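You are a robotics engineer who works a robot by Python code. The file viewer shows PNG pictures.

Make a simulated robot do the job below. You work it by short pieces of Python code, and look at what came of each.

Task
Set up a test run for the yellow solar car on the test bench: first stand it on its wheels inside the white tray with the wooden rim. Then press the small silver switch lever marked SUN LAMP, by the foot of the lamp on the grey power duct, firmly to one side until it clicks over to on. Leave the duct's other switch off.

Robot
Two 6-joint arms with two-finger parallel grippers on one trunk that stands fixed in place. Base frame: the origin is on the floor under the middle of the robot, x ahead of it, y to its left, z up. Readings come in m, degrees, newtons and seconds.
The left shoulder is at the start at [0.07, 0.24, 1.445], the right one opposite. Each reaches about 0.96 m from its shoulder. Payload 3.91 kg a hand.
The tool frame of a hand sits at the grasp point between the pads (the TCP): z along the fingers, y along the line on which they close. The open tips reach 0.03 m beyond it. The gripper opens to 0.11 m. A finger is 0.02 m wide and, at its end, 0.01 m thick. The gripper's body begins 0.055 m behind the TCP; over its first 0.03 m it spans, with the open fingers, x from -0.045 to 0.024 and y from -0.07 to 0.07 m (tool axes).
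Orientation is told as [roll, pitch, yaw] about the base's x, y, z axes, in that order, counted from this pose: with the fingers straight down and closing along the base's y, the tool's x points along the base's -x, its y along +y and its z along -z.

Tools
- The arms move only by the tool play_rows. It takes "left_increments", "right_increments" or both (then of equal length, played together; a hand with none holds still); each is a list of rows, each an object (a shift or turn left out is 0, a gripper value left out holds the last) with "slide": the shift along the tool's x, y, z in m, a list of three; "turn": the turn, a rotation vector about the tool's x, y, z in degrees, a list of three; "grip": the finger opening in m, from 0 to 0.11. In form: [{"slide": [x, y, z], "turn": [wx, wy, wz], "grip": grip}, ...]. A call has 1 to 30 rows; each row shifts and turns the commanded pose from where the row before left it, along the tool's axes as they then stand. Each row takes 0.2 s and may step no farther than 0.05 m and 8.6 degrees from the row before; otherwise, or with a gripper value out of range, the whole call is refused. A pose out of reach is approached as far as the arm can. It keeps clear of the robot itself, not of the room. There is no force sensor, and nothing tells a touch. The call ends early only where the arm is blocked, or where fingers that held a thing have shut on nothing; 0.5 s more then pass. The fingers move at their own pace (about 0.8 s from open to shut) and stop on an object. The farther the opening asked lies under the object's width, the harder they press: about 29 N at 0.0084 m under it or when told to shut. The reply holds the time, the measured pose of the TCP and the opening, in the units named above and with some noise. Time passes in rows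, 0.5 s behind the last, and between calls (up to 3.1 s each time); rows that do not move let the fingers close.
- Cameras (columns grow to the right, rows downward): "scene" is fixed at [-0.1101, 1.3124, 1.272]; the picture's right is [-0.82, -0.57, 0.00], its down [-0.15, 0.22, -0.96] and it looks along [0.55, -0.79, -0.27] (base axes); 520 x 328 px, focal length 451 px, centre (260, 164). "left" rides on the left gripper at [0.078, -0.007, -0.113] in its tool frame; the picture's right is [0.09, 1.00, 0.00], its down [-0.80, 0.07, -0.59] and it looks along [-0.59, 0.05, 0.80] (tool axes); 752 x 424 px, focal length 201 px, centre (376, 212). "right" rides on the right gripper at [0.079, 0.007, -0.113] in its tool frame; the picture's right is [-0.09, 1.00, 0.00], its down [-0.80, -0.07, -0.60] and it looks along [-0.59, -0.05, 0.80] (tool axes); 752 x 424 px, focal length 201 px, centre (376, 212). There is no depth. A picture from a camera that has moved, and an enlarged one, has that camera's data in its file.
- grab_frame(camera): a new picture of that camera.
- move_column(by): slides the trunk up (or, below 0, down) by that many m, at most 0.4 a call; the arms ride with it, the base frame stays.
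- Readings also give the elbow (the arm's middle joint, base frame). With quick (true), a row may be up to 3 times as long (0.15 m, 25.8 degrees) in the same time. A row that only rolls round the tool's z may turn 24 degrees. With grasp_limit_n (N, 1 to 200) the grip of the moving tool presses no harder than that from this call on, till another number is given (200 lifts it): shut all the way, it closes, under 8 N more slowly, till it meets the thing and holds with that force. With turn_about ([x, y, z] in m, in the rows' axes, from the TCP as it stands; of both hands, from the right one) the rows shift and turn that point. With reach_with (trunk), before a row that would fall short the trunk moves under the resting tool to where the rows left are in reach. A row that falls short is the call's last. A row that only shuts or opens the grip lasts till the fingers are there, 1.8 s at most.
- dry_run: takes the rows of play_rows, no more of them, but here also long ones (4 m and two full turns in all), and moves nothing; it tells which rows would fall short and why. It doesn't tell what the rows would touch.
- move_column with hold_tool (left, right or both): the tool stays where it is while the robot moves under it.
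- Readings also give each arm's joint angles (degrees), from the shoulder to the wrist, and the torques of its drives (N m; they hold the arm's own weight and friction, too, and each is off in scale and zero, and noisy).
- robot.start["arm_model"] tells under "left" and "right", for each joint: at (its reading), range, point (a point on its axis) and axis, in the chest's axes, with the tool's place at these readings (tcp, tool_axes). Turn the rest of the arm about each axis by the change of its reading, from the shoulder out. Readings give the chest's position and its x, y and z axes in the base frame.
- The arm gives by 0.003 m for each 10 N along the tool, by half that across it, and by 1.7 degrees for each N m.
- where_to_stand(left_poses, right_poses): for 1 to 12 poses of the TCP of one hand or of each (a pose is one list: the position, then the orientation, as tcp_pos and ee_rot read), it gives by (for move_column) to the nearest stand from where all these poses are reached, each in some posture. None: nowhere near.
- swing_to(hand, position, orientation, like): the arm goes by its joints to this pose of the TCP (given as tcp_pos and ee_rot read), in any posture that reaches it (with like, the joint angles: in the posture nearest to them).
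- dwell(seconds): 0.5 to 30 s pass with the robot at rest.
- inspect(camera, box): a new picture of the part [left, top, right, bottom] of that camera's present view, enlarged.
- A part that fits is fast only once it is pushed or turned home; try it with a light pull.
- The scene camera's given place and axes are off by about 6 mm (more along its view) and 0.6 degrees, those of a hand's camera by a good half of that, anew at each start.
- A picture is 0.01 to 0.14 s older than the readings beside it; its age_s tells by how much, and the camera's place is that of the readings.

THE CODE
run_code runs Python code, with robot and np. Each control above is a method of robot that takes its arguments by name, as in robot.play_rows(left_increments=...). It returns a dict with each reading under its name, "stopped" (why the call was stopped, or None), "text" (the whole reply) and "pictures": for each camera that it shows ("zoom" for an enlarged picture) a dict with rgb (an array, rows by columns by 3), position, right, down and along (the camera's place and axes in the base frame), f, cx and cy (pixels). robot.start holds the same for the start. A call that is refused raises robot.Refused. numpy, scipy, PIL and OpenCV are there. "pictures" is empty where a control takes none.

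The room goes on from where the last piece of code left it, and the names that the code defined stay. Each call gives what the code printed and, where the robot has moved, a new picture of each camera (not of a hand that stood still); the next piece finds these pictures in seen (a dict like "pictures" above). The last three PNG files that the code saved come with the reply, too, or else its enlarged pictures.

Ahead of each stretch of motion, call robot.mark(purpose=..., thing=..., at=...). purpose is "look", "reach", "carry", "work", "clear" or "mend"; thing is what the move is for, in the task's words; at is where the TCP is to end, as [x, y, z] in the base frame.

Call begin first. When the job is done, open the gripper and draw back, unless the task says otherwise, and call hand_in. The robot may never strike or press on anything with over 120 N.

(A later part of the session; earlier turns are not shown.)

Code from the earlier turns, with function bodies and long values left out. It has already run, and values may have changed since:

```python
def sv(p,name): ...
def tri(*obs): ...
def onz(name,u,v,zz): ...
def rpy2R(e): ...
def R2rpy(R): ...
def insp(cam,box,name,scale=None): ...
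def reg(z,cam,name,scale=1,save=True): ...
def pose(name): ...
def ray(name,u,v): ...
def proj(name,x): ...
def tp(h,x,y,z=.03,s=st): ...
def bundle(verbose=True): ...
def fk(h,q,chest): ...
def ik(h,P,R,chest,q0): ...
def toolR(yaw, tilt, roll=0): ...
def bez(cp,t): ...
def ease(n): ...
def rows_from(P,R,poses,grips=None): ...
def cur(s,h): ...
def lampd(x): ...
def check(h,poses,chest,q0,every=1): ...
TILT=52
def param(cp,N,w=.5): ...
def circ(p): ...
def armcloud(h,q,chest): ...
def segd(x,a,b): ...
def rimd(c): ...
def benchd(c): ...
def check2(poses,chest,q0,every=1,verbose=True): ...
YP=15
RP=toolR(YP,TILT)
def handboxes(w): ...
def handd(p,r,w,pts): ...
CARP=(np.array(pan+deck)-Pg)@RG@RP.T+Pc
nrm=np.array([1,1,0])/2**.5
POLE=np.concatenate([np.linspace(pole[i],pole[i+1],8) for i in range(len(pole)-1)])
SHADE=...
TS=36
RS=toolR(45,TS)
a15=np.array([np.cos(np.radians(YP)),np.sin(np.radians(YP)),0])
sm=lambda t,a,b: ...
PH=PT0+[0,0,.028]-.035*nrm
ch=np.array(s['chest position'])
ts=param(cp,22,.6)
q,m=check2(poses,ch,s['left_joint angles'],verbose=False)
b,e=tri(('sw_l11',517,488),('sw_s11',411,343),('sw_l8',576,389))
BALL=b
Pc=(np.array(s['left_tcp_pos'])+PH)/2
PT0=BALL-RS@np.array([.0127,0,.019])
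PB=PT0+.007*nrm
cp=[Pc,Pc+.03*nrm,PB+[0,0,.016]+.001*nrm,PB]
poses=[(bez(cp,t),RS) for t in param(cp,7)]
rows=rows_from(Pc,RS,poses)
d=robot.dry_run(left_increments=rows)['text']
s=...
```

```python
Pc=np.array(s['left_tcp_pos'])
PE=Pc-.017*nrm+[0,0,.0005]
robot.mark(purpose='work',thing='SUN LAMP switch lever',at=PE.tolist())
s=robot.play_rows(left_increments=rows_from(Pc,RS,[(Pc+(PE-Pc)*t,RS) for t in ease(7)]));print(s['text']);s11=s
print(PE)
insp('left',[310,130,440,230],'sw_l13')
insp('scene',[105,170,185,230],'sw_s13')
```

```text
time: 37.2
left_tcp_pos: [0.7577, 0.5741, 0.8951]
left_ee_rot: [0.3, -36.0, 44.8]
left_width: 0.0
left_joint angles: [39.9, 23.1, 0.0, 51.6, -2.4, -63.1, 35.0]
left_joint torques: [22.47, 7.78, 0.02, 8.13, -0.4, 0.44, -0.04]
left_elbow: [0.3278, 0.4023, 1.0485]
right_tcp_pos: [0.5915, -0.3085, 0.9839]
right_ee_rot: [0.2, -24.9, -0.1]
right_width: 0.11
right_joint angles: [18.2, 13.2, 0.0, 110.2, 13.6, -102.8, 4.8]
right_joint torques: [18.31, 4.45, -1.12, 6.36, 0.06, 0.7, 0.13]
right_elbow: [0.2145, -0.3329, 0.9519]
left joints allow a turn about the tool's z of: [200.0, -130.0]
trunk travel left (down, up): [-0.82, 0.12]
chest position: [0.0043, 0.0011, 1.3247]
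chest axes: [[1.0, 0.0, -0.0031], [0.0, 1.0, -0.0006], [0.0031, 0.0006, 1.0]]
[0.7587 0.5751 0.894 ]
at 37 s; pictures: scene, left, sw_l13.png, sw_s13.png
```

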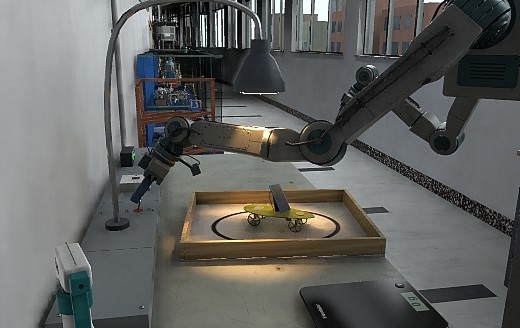

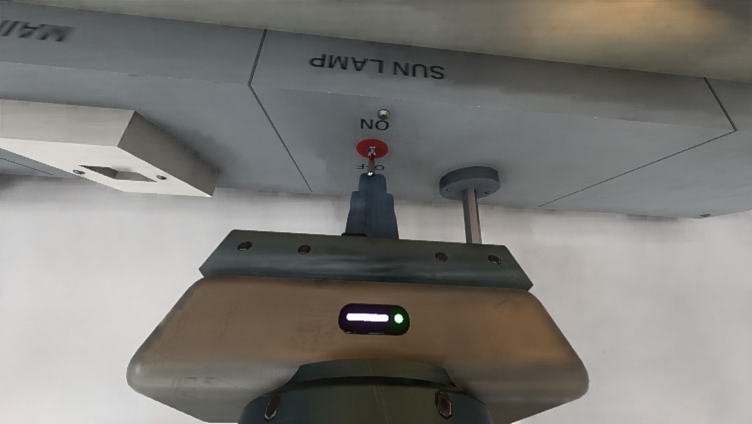

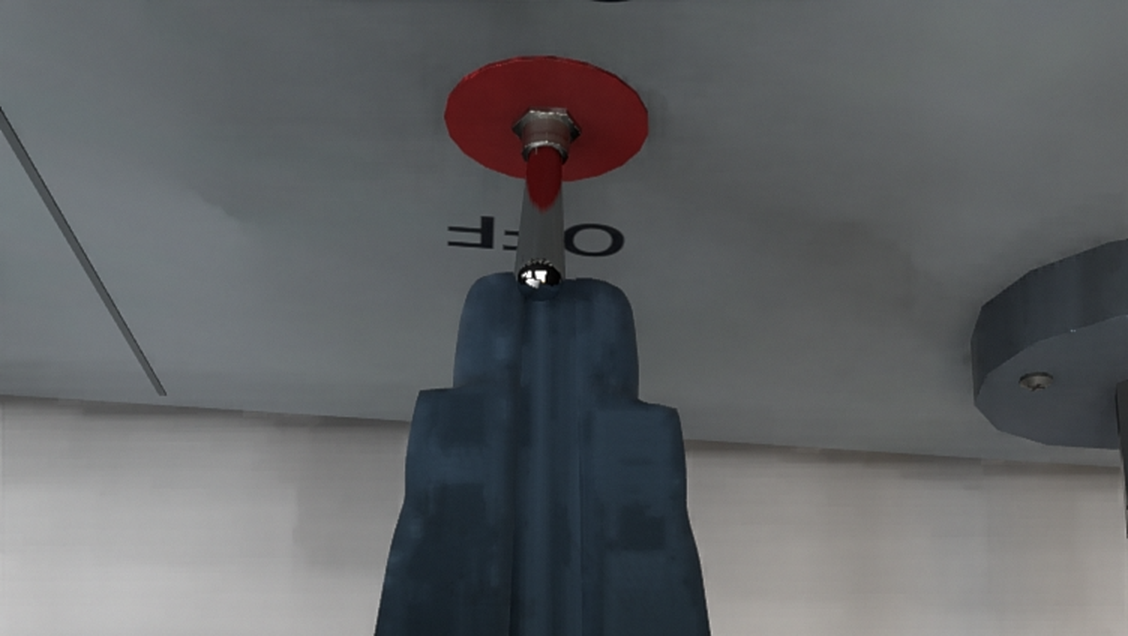

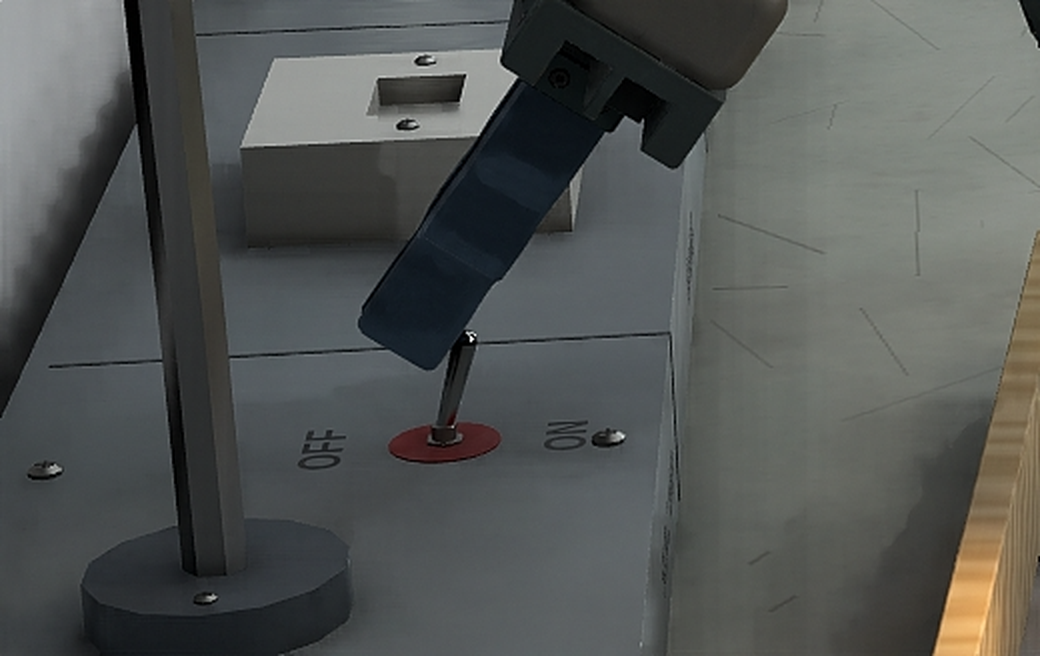

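```python
Pc=np.array(s['left_tcp_pos']);ch=np.array(s['chest position'])
BON=BALL-.0125*nrm
PF=np.array([.72,.19,1.0])
cp=[Pc,Pc+.004*nrm+[0,0,.06],[.73,.45,.935],PF]
ts=param(cp,18,.4)
poses=[(bez(cp,t),toolR(45*(1-sm(t,.15,1.0)),TS+6*sm(t,.1,.7))) for t in ts]
q,m=check2(poses,ch,s['left_joint angles'],2);print(m)
q=s['left_joint angles']
for i,(p,r) in enumerate(poses):
    q,_=ik('left',p,r,ch,q);c=armcloud('left',q,ch)
    print(i,p.round(3),'car %.3f pole %.3f shade %.3f ball %.3f arm-car %.3f arm-shade %.3f'%(handd(p,r,.11,CARP),handd(p,r,.11,POLE),handd(p,r,.11,SHADE),min(handd(p,r,w,BON[None]) for w in(0,.05,.11)),np.linalg.norm(c[:,None]-CARP[None],axis=2).min(),np.linalg.norm(c[:,None]-SHADE[None],axis=2).min()))
rows=rows_from(Pc,RS,poses,[None]*5+[.11]*13)
print(max(np.linalg.norm(r['slide']) for r in rows),max(np.linalg.norm(r['turn']) for r in rows),robot.dry_run(left_increments=rows)['text'])
```

```text
0 [0.758 0.574 0.897] [ 40.  23.  50.  -2. -62.  35.] dq2 elb [0.33 0.4  1.05] rim 0.153 bench 0.159 lamp 0.062 hand-rim 0.089 e -0.0000
2 [0.758 0.572 0.909] [ 40.  23.  52.  -2. -64.  35.] dq1 elb [0.33 0.4  1.05] rim 0.155 bench 0.160 lamp 0.056 hand-rim 0.101 e -0.0000
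4 [0.755 0.555 0.926] [ 39.  23.  58.  -2. -68.  35.] dq4 elb [0.32 0.4  1.04] rim 0.151 bench 0.155 lamp 0.048 hand-rim 0.119 e -0.0000
6 [0.748 0.512 0.94 ] [ 34.  21.  69.  -0. -69.  29.] dq6 elb [0.3  0.39 1.02] rim 0.126 bench 0.132 lamp 0.046 hand-rim 0.105 e -0.0000
8 [0.739 0.445 0.951] [ 29.  19.  79.   5. -69.  18.] dq6 elb [0.28 0.37 1.  ] rim 0.093 bench 0.109 lamp 0.042 hand-rim 0.078 e -0.0000
10 [0.731 0.365 0.964] [ 27.  13.  87.   7. -72.   8.] dq4 elb [0.27 0.34 0.98] rim 0.070 bench 0.096 lamp 0.046 hand-rim 0.089 e -0.0000
12 [0.725 0.288 0.978] [ 26.   6.  91.   4. -76.   3.] dq4 elb [0.27 0.28 0.97] rim 0.067 bench 0.098 lamp 0.074 hand-rim 0.102 e -0.0000
14 [0.722 0.228 0.991] [ 27.  -2.  93.  -2. -78.   0.] dq4 elb [0.27 0.23 0.97] rim 0.071 bench 0.096 lamp 0.115 hand-rim 0.128 e -0.0000
16 [0.72  0.194 0.999] [ 27.  -6.  94.  -6. -79.  -0.] dq2 elb [0.27 0.19 0.97] rim 0.068 bench 0.096 lamp 0.143 hand-rim 0.148 e -0.0000
17 [0.72 0.19 1.  ] [ 27.  -7.  94.  -7. -79.  -0.] dq1 elb [0.27 0.19 0.97] rim 0.068 bench 0.097 lamp 0.147 hand-rim 0.150 e -0.0000
[ 0.066   0.0935  0.0407  0.0783 -0.    ]
0 [0.758 0.574 0.897] car 0.139 pole 0.051 shade 0.117 ball 0.004 arm-car 0.082 arm-shade 0.062
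1 [0.758 0.574 0.902] car 0.142 pole 0.049 shade 0.113 ball 0.007 arm-car 0.084 arm-shade 0.060
2 [0.758 0.572 0.909] car 0.145 pole 0.048 shade 0.107 ball 0.010 arm-car 0.086 arm-shade 0.055
3 [0.757 0.566 0.918] car 0.148 pole 0.049 shade 0.098 ball 0.016 arm-car 0.087 arm-shade 0.051
4 [0.755 0.555 0.926] car 0.146 pole 0.057 shade 0.087 ball 0.025 arm-car 0.084 arm-shade 0.048
5 [0.752 0.536 0.934] car 0.141 pole 0.073 shade 0.076 ball 0.037 arm-car 0.079 arm-shade 0.045
6 [0.748 0.512 0.94 ] car 0.133 pole 0.096 shade 0.063 ball 0.051 arm-car 0.075 arm-shade 0.043
7 [0.744 0.481 0.946] car 0.127 pole 0.125 shade 0.052 ball 0.064 arm-car 0.071 arm-shade 0.039
8 [0.739 0.445 0.951] car 0.118 pole 0.160 shade 0.041 ball 0.084 arm-car 0.069 arm-shade 0.037
9 [0.735 0.406 0.957] car 0.114 pole 0.196 shade 0.036 ball 0.115 arm-car 0.068 arm-shade 0.035
10 [0.731 0.365 0.964] car 0.118 pole 0.195 shade 0.036 ball 0.153 arm-car 0.068 arm-shade 0.036
11 [0.728 0.326 0.971] car 0.124 pole 0.201 shade 0.045 ball 0.191 arm-car 0.075 arm-shade 0.046
12 [0.725 0.288 0.978] car 0.137 pole 0.211 shade 0.060 ball 0.229 arm-car 0.088 arm-shade 0.060
13 [0.723 0.255 0.985] car 0.155 pole 0.225 shade 0.080 ball 0.263 arm-car 0.105 arm-shade 0.078
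14 [0.722 0.228 0.991] car 0.173 pole 0.239 shade 0.100 ball 0.291 arm-car 0.121 arm-shade 0.098
15 [0.721 0.207 0.996] car 0.189 pole 0.251 shade 0.117 ball 0.312 arm-car 0.133 arm-shade 0.114
16 [0.72  0.194 0.999] car 0.199 pole 0.259 shade 0.128 ball 0.325 arm-car 0.142 arm-shade 0.125
17 [0.72 0.19 1.  ] car 0.203 pole 0.262 shade 0.132 ball 0.329 arm-car 0.145 arm-shade 0.129
0.04106281559425919 7.126462109330134 every row is in reach
at 37 s; pictures: scene
```

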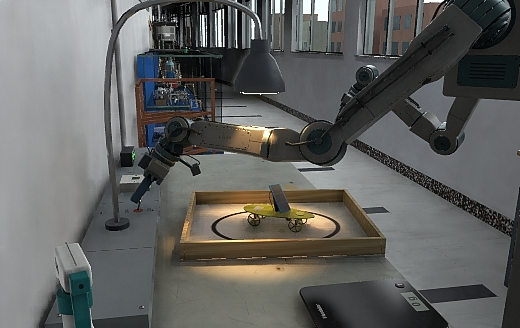

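```python
PF=np.array([.72,.19,.975])
cp=[Pc,Pc+.004*nrm+[0,0,.06],[.73,.45,.922],PF]
ts=param(cp,18,.4)
poses=[(bez(cp,t),toolR(45*(1-sm(t,.15,1.0)),TS+6*sm(t,.1,.7))) for t in ts]
q,m=check2(poses,ch,s['left_joint angles'],verbose=False);print(m,[round(float(handd(p,r,0,BON[None])),3) for p,r in poses[:7]])
rows=rows_from(Pc,RS,poses,[None]*5+[.11]*13)
d=robot.dry_run(left_increments=rows)['text'];print(d)
if 'every row' in d and m[:4].min()>.04:
    robot.mark(purpose='clear',thing='SUN LAMP switch lever',at=PF.tolist())
    s=robot.play_rows(left_increments=rows);print(s['text'])
    insp('scene',[100,185,170,235],'sw_end')
    insp('scene',[105,135,185,200],'duct_end')
    insp('scene',[170,165,400,275],'tray_end')
```

```text
[ 0.0624  0.0903  0.0497  0.0681 -0.    ] [0.004, 0.007, 0.01, 0.015, 0.023, 0.035, 0.055]
every row is in reach
time: 41.7
left_tcp_pos: [0.7209, 0.1906, 0.9743]
left_ee_rot: [0.5, -41.9, -0.4]
left_width: 0.1102
left_joint angles: [25.5, -7.0, 0.0, 92.5, -7.3, -75.8, -0.4]
left_joint torques: [18.83, -2.7, -0.59, 7.53, 0.04, 0.66, -0.03]
left_elbow: [0.264, 0.1887, 0.9658]
right_tcp_pos: [0.5929, -0.3094, 0.9837]
right_ee_rot: [0.2, -24.9, -0.1]
right_width: 0.11
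right_joint angles: [18.2, 13.2, 0.0, 110.2, 13.6, -102.8, 4.8]
right_joint torques: [17.96, 4.61, -0.15, 5.83, 0.08, 0.65, 0.2]
right_elbow: [0.2145, -0.3329, 0.9519]
left joints allow a turn about the tool's z of: [170.0, -170.0]
trunk travel left (down, up): [-0.82, 0.12]
chest position: [0.0033, 0.0007, 1.3242]
chest axes: [[1.0, 0.0, -0.003], [0.0, 1.0, 0.0006], [0.003, -0.0006, 1.0]]
at 42 s; pictures: scene, left, sw_end.png, duct_end.png, tray_end.png
```

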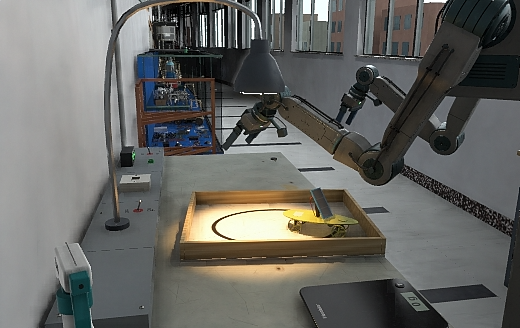

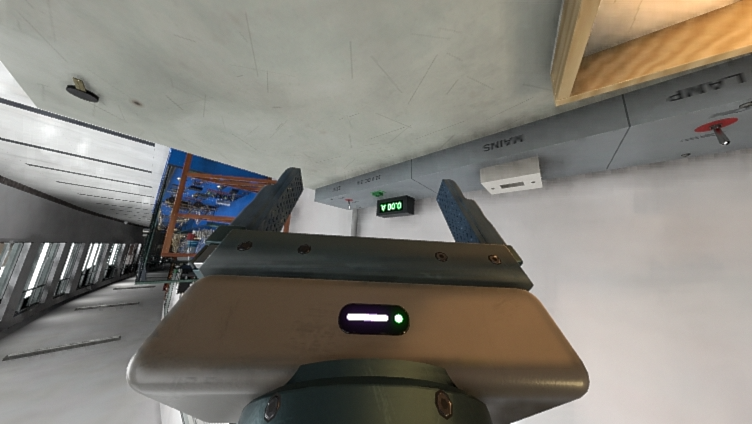

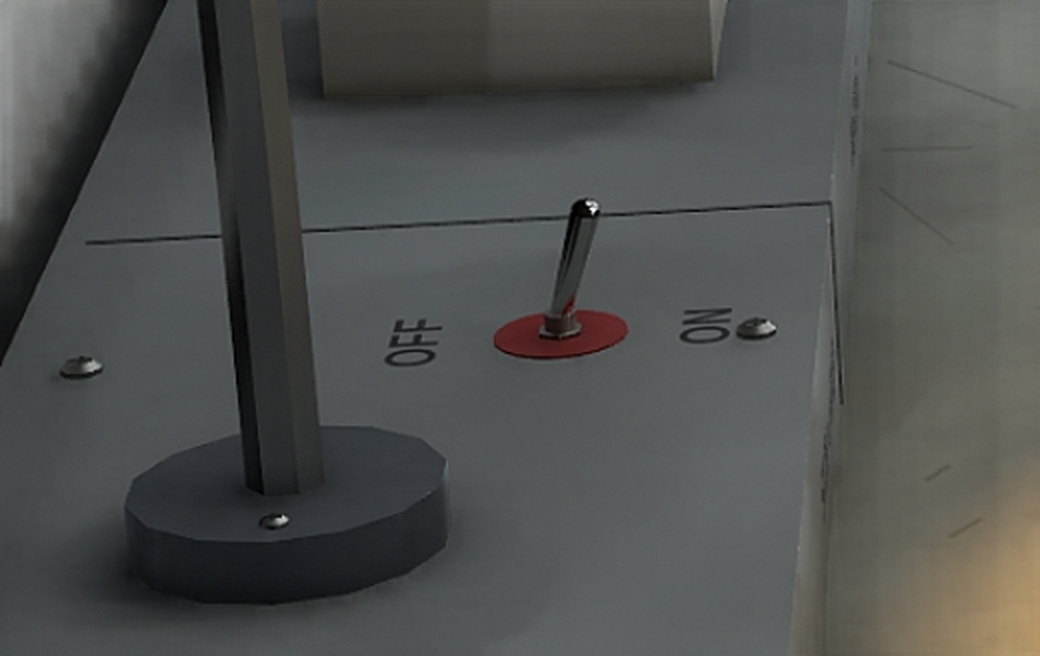

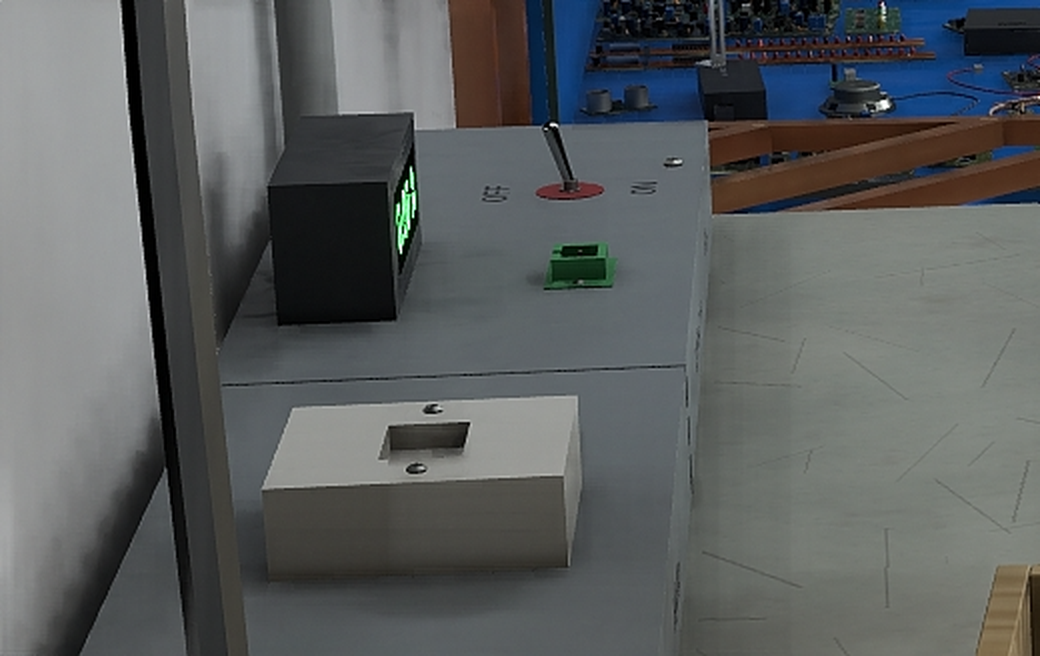

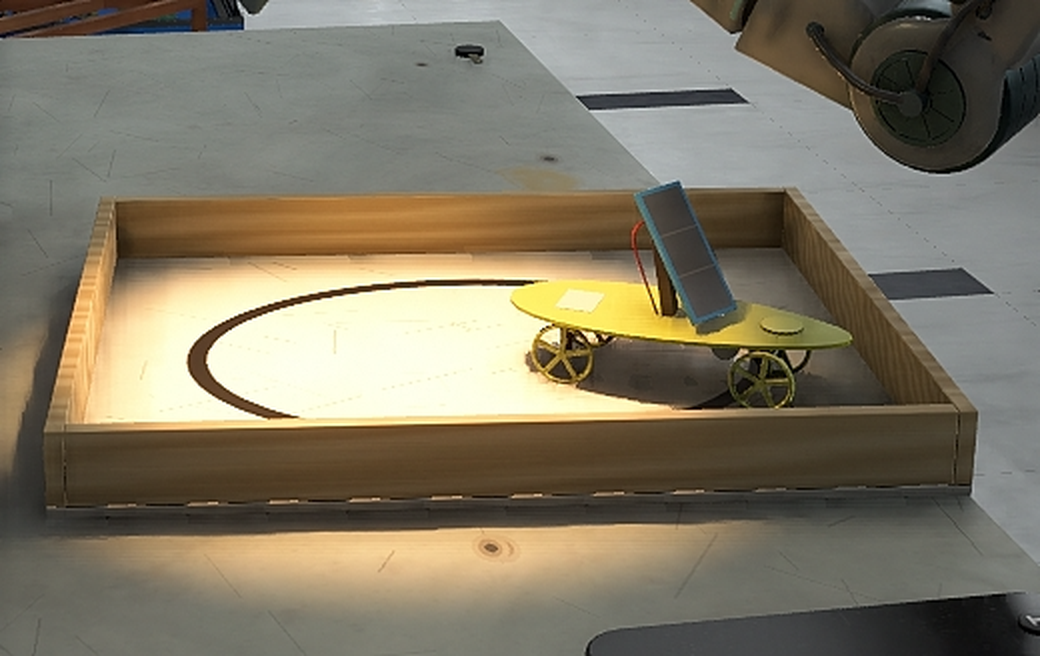

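```python
s=robot.dwell(seconds=3);print(s['time'])
insp('scene',[170,165,400,275],'tray_end2')
insp('scene',[90,0,390,200],'lamp_end')
```

```text
44.7
at 45 s; pictures: scene, tray_end2.png, lamp_end.png
```

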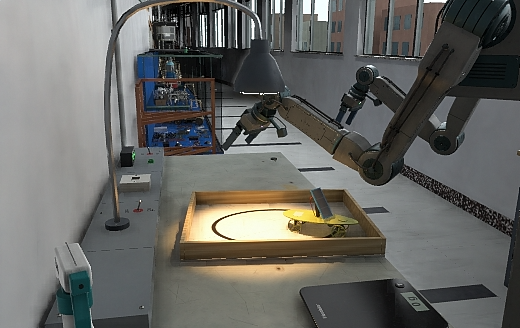

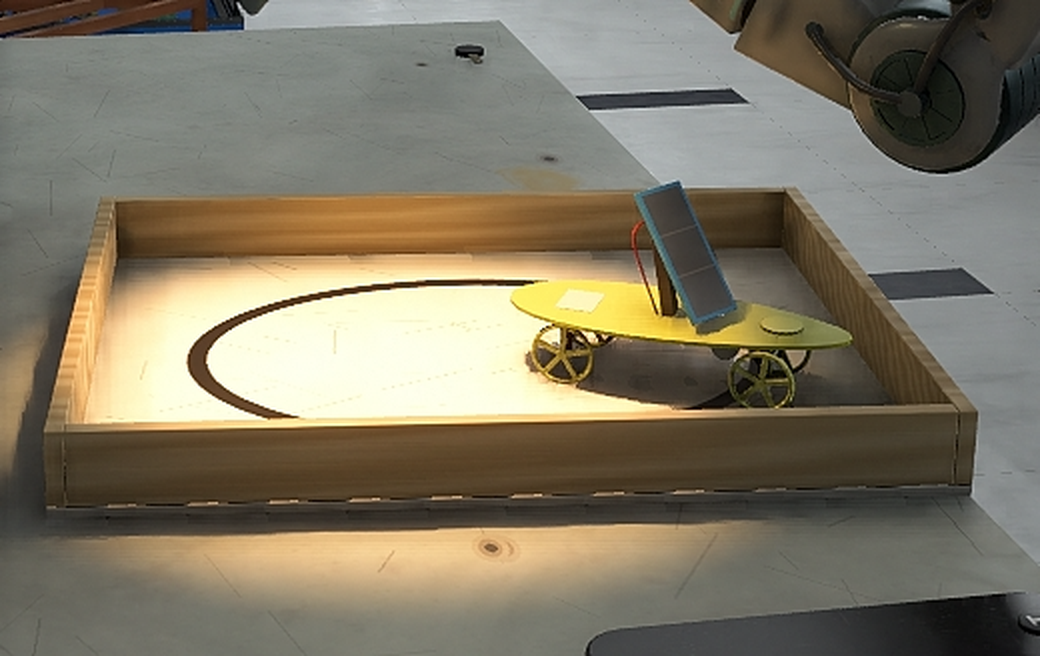

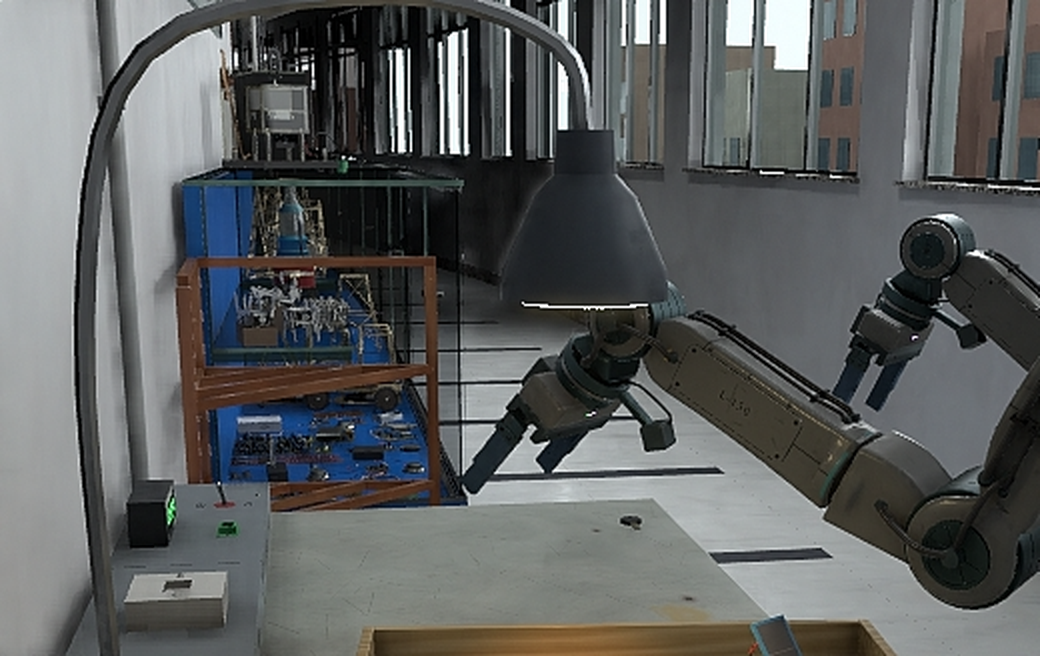

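Request:
hand_in()

```text
Handed in.
```

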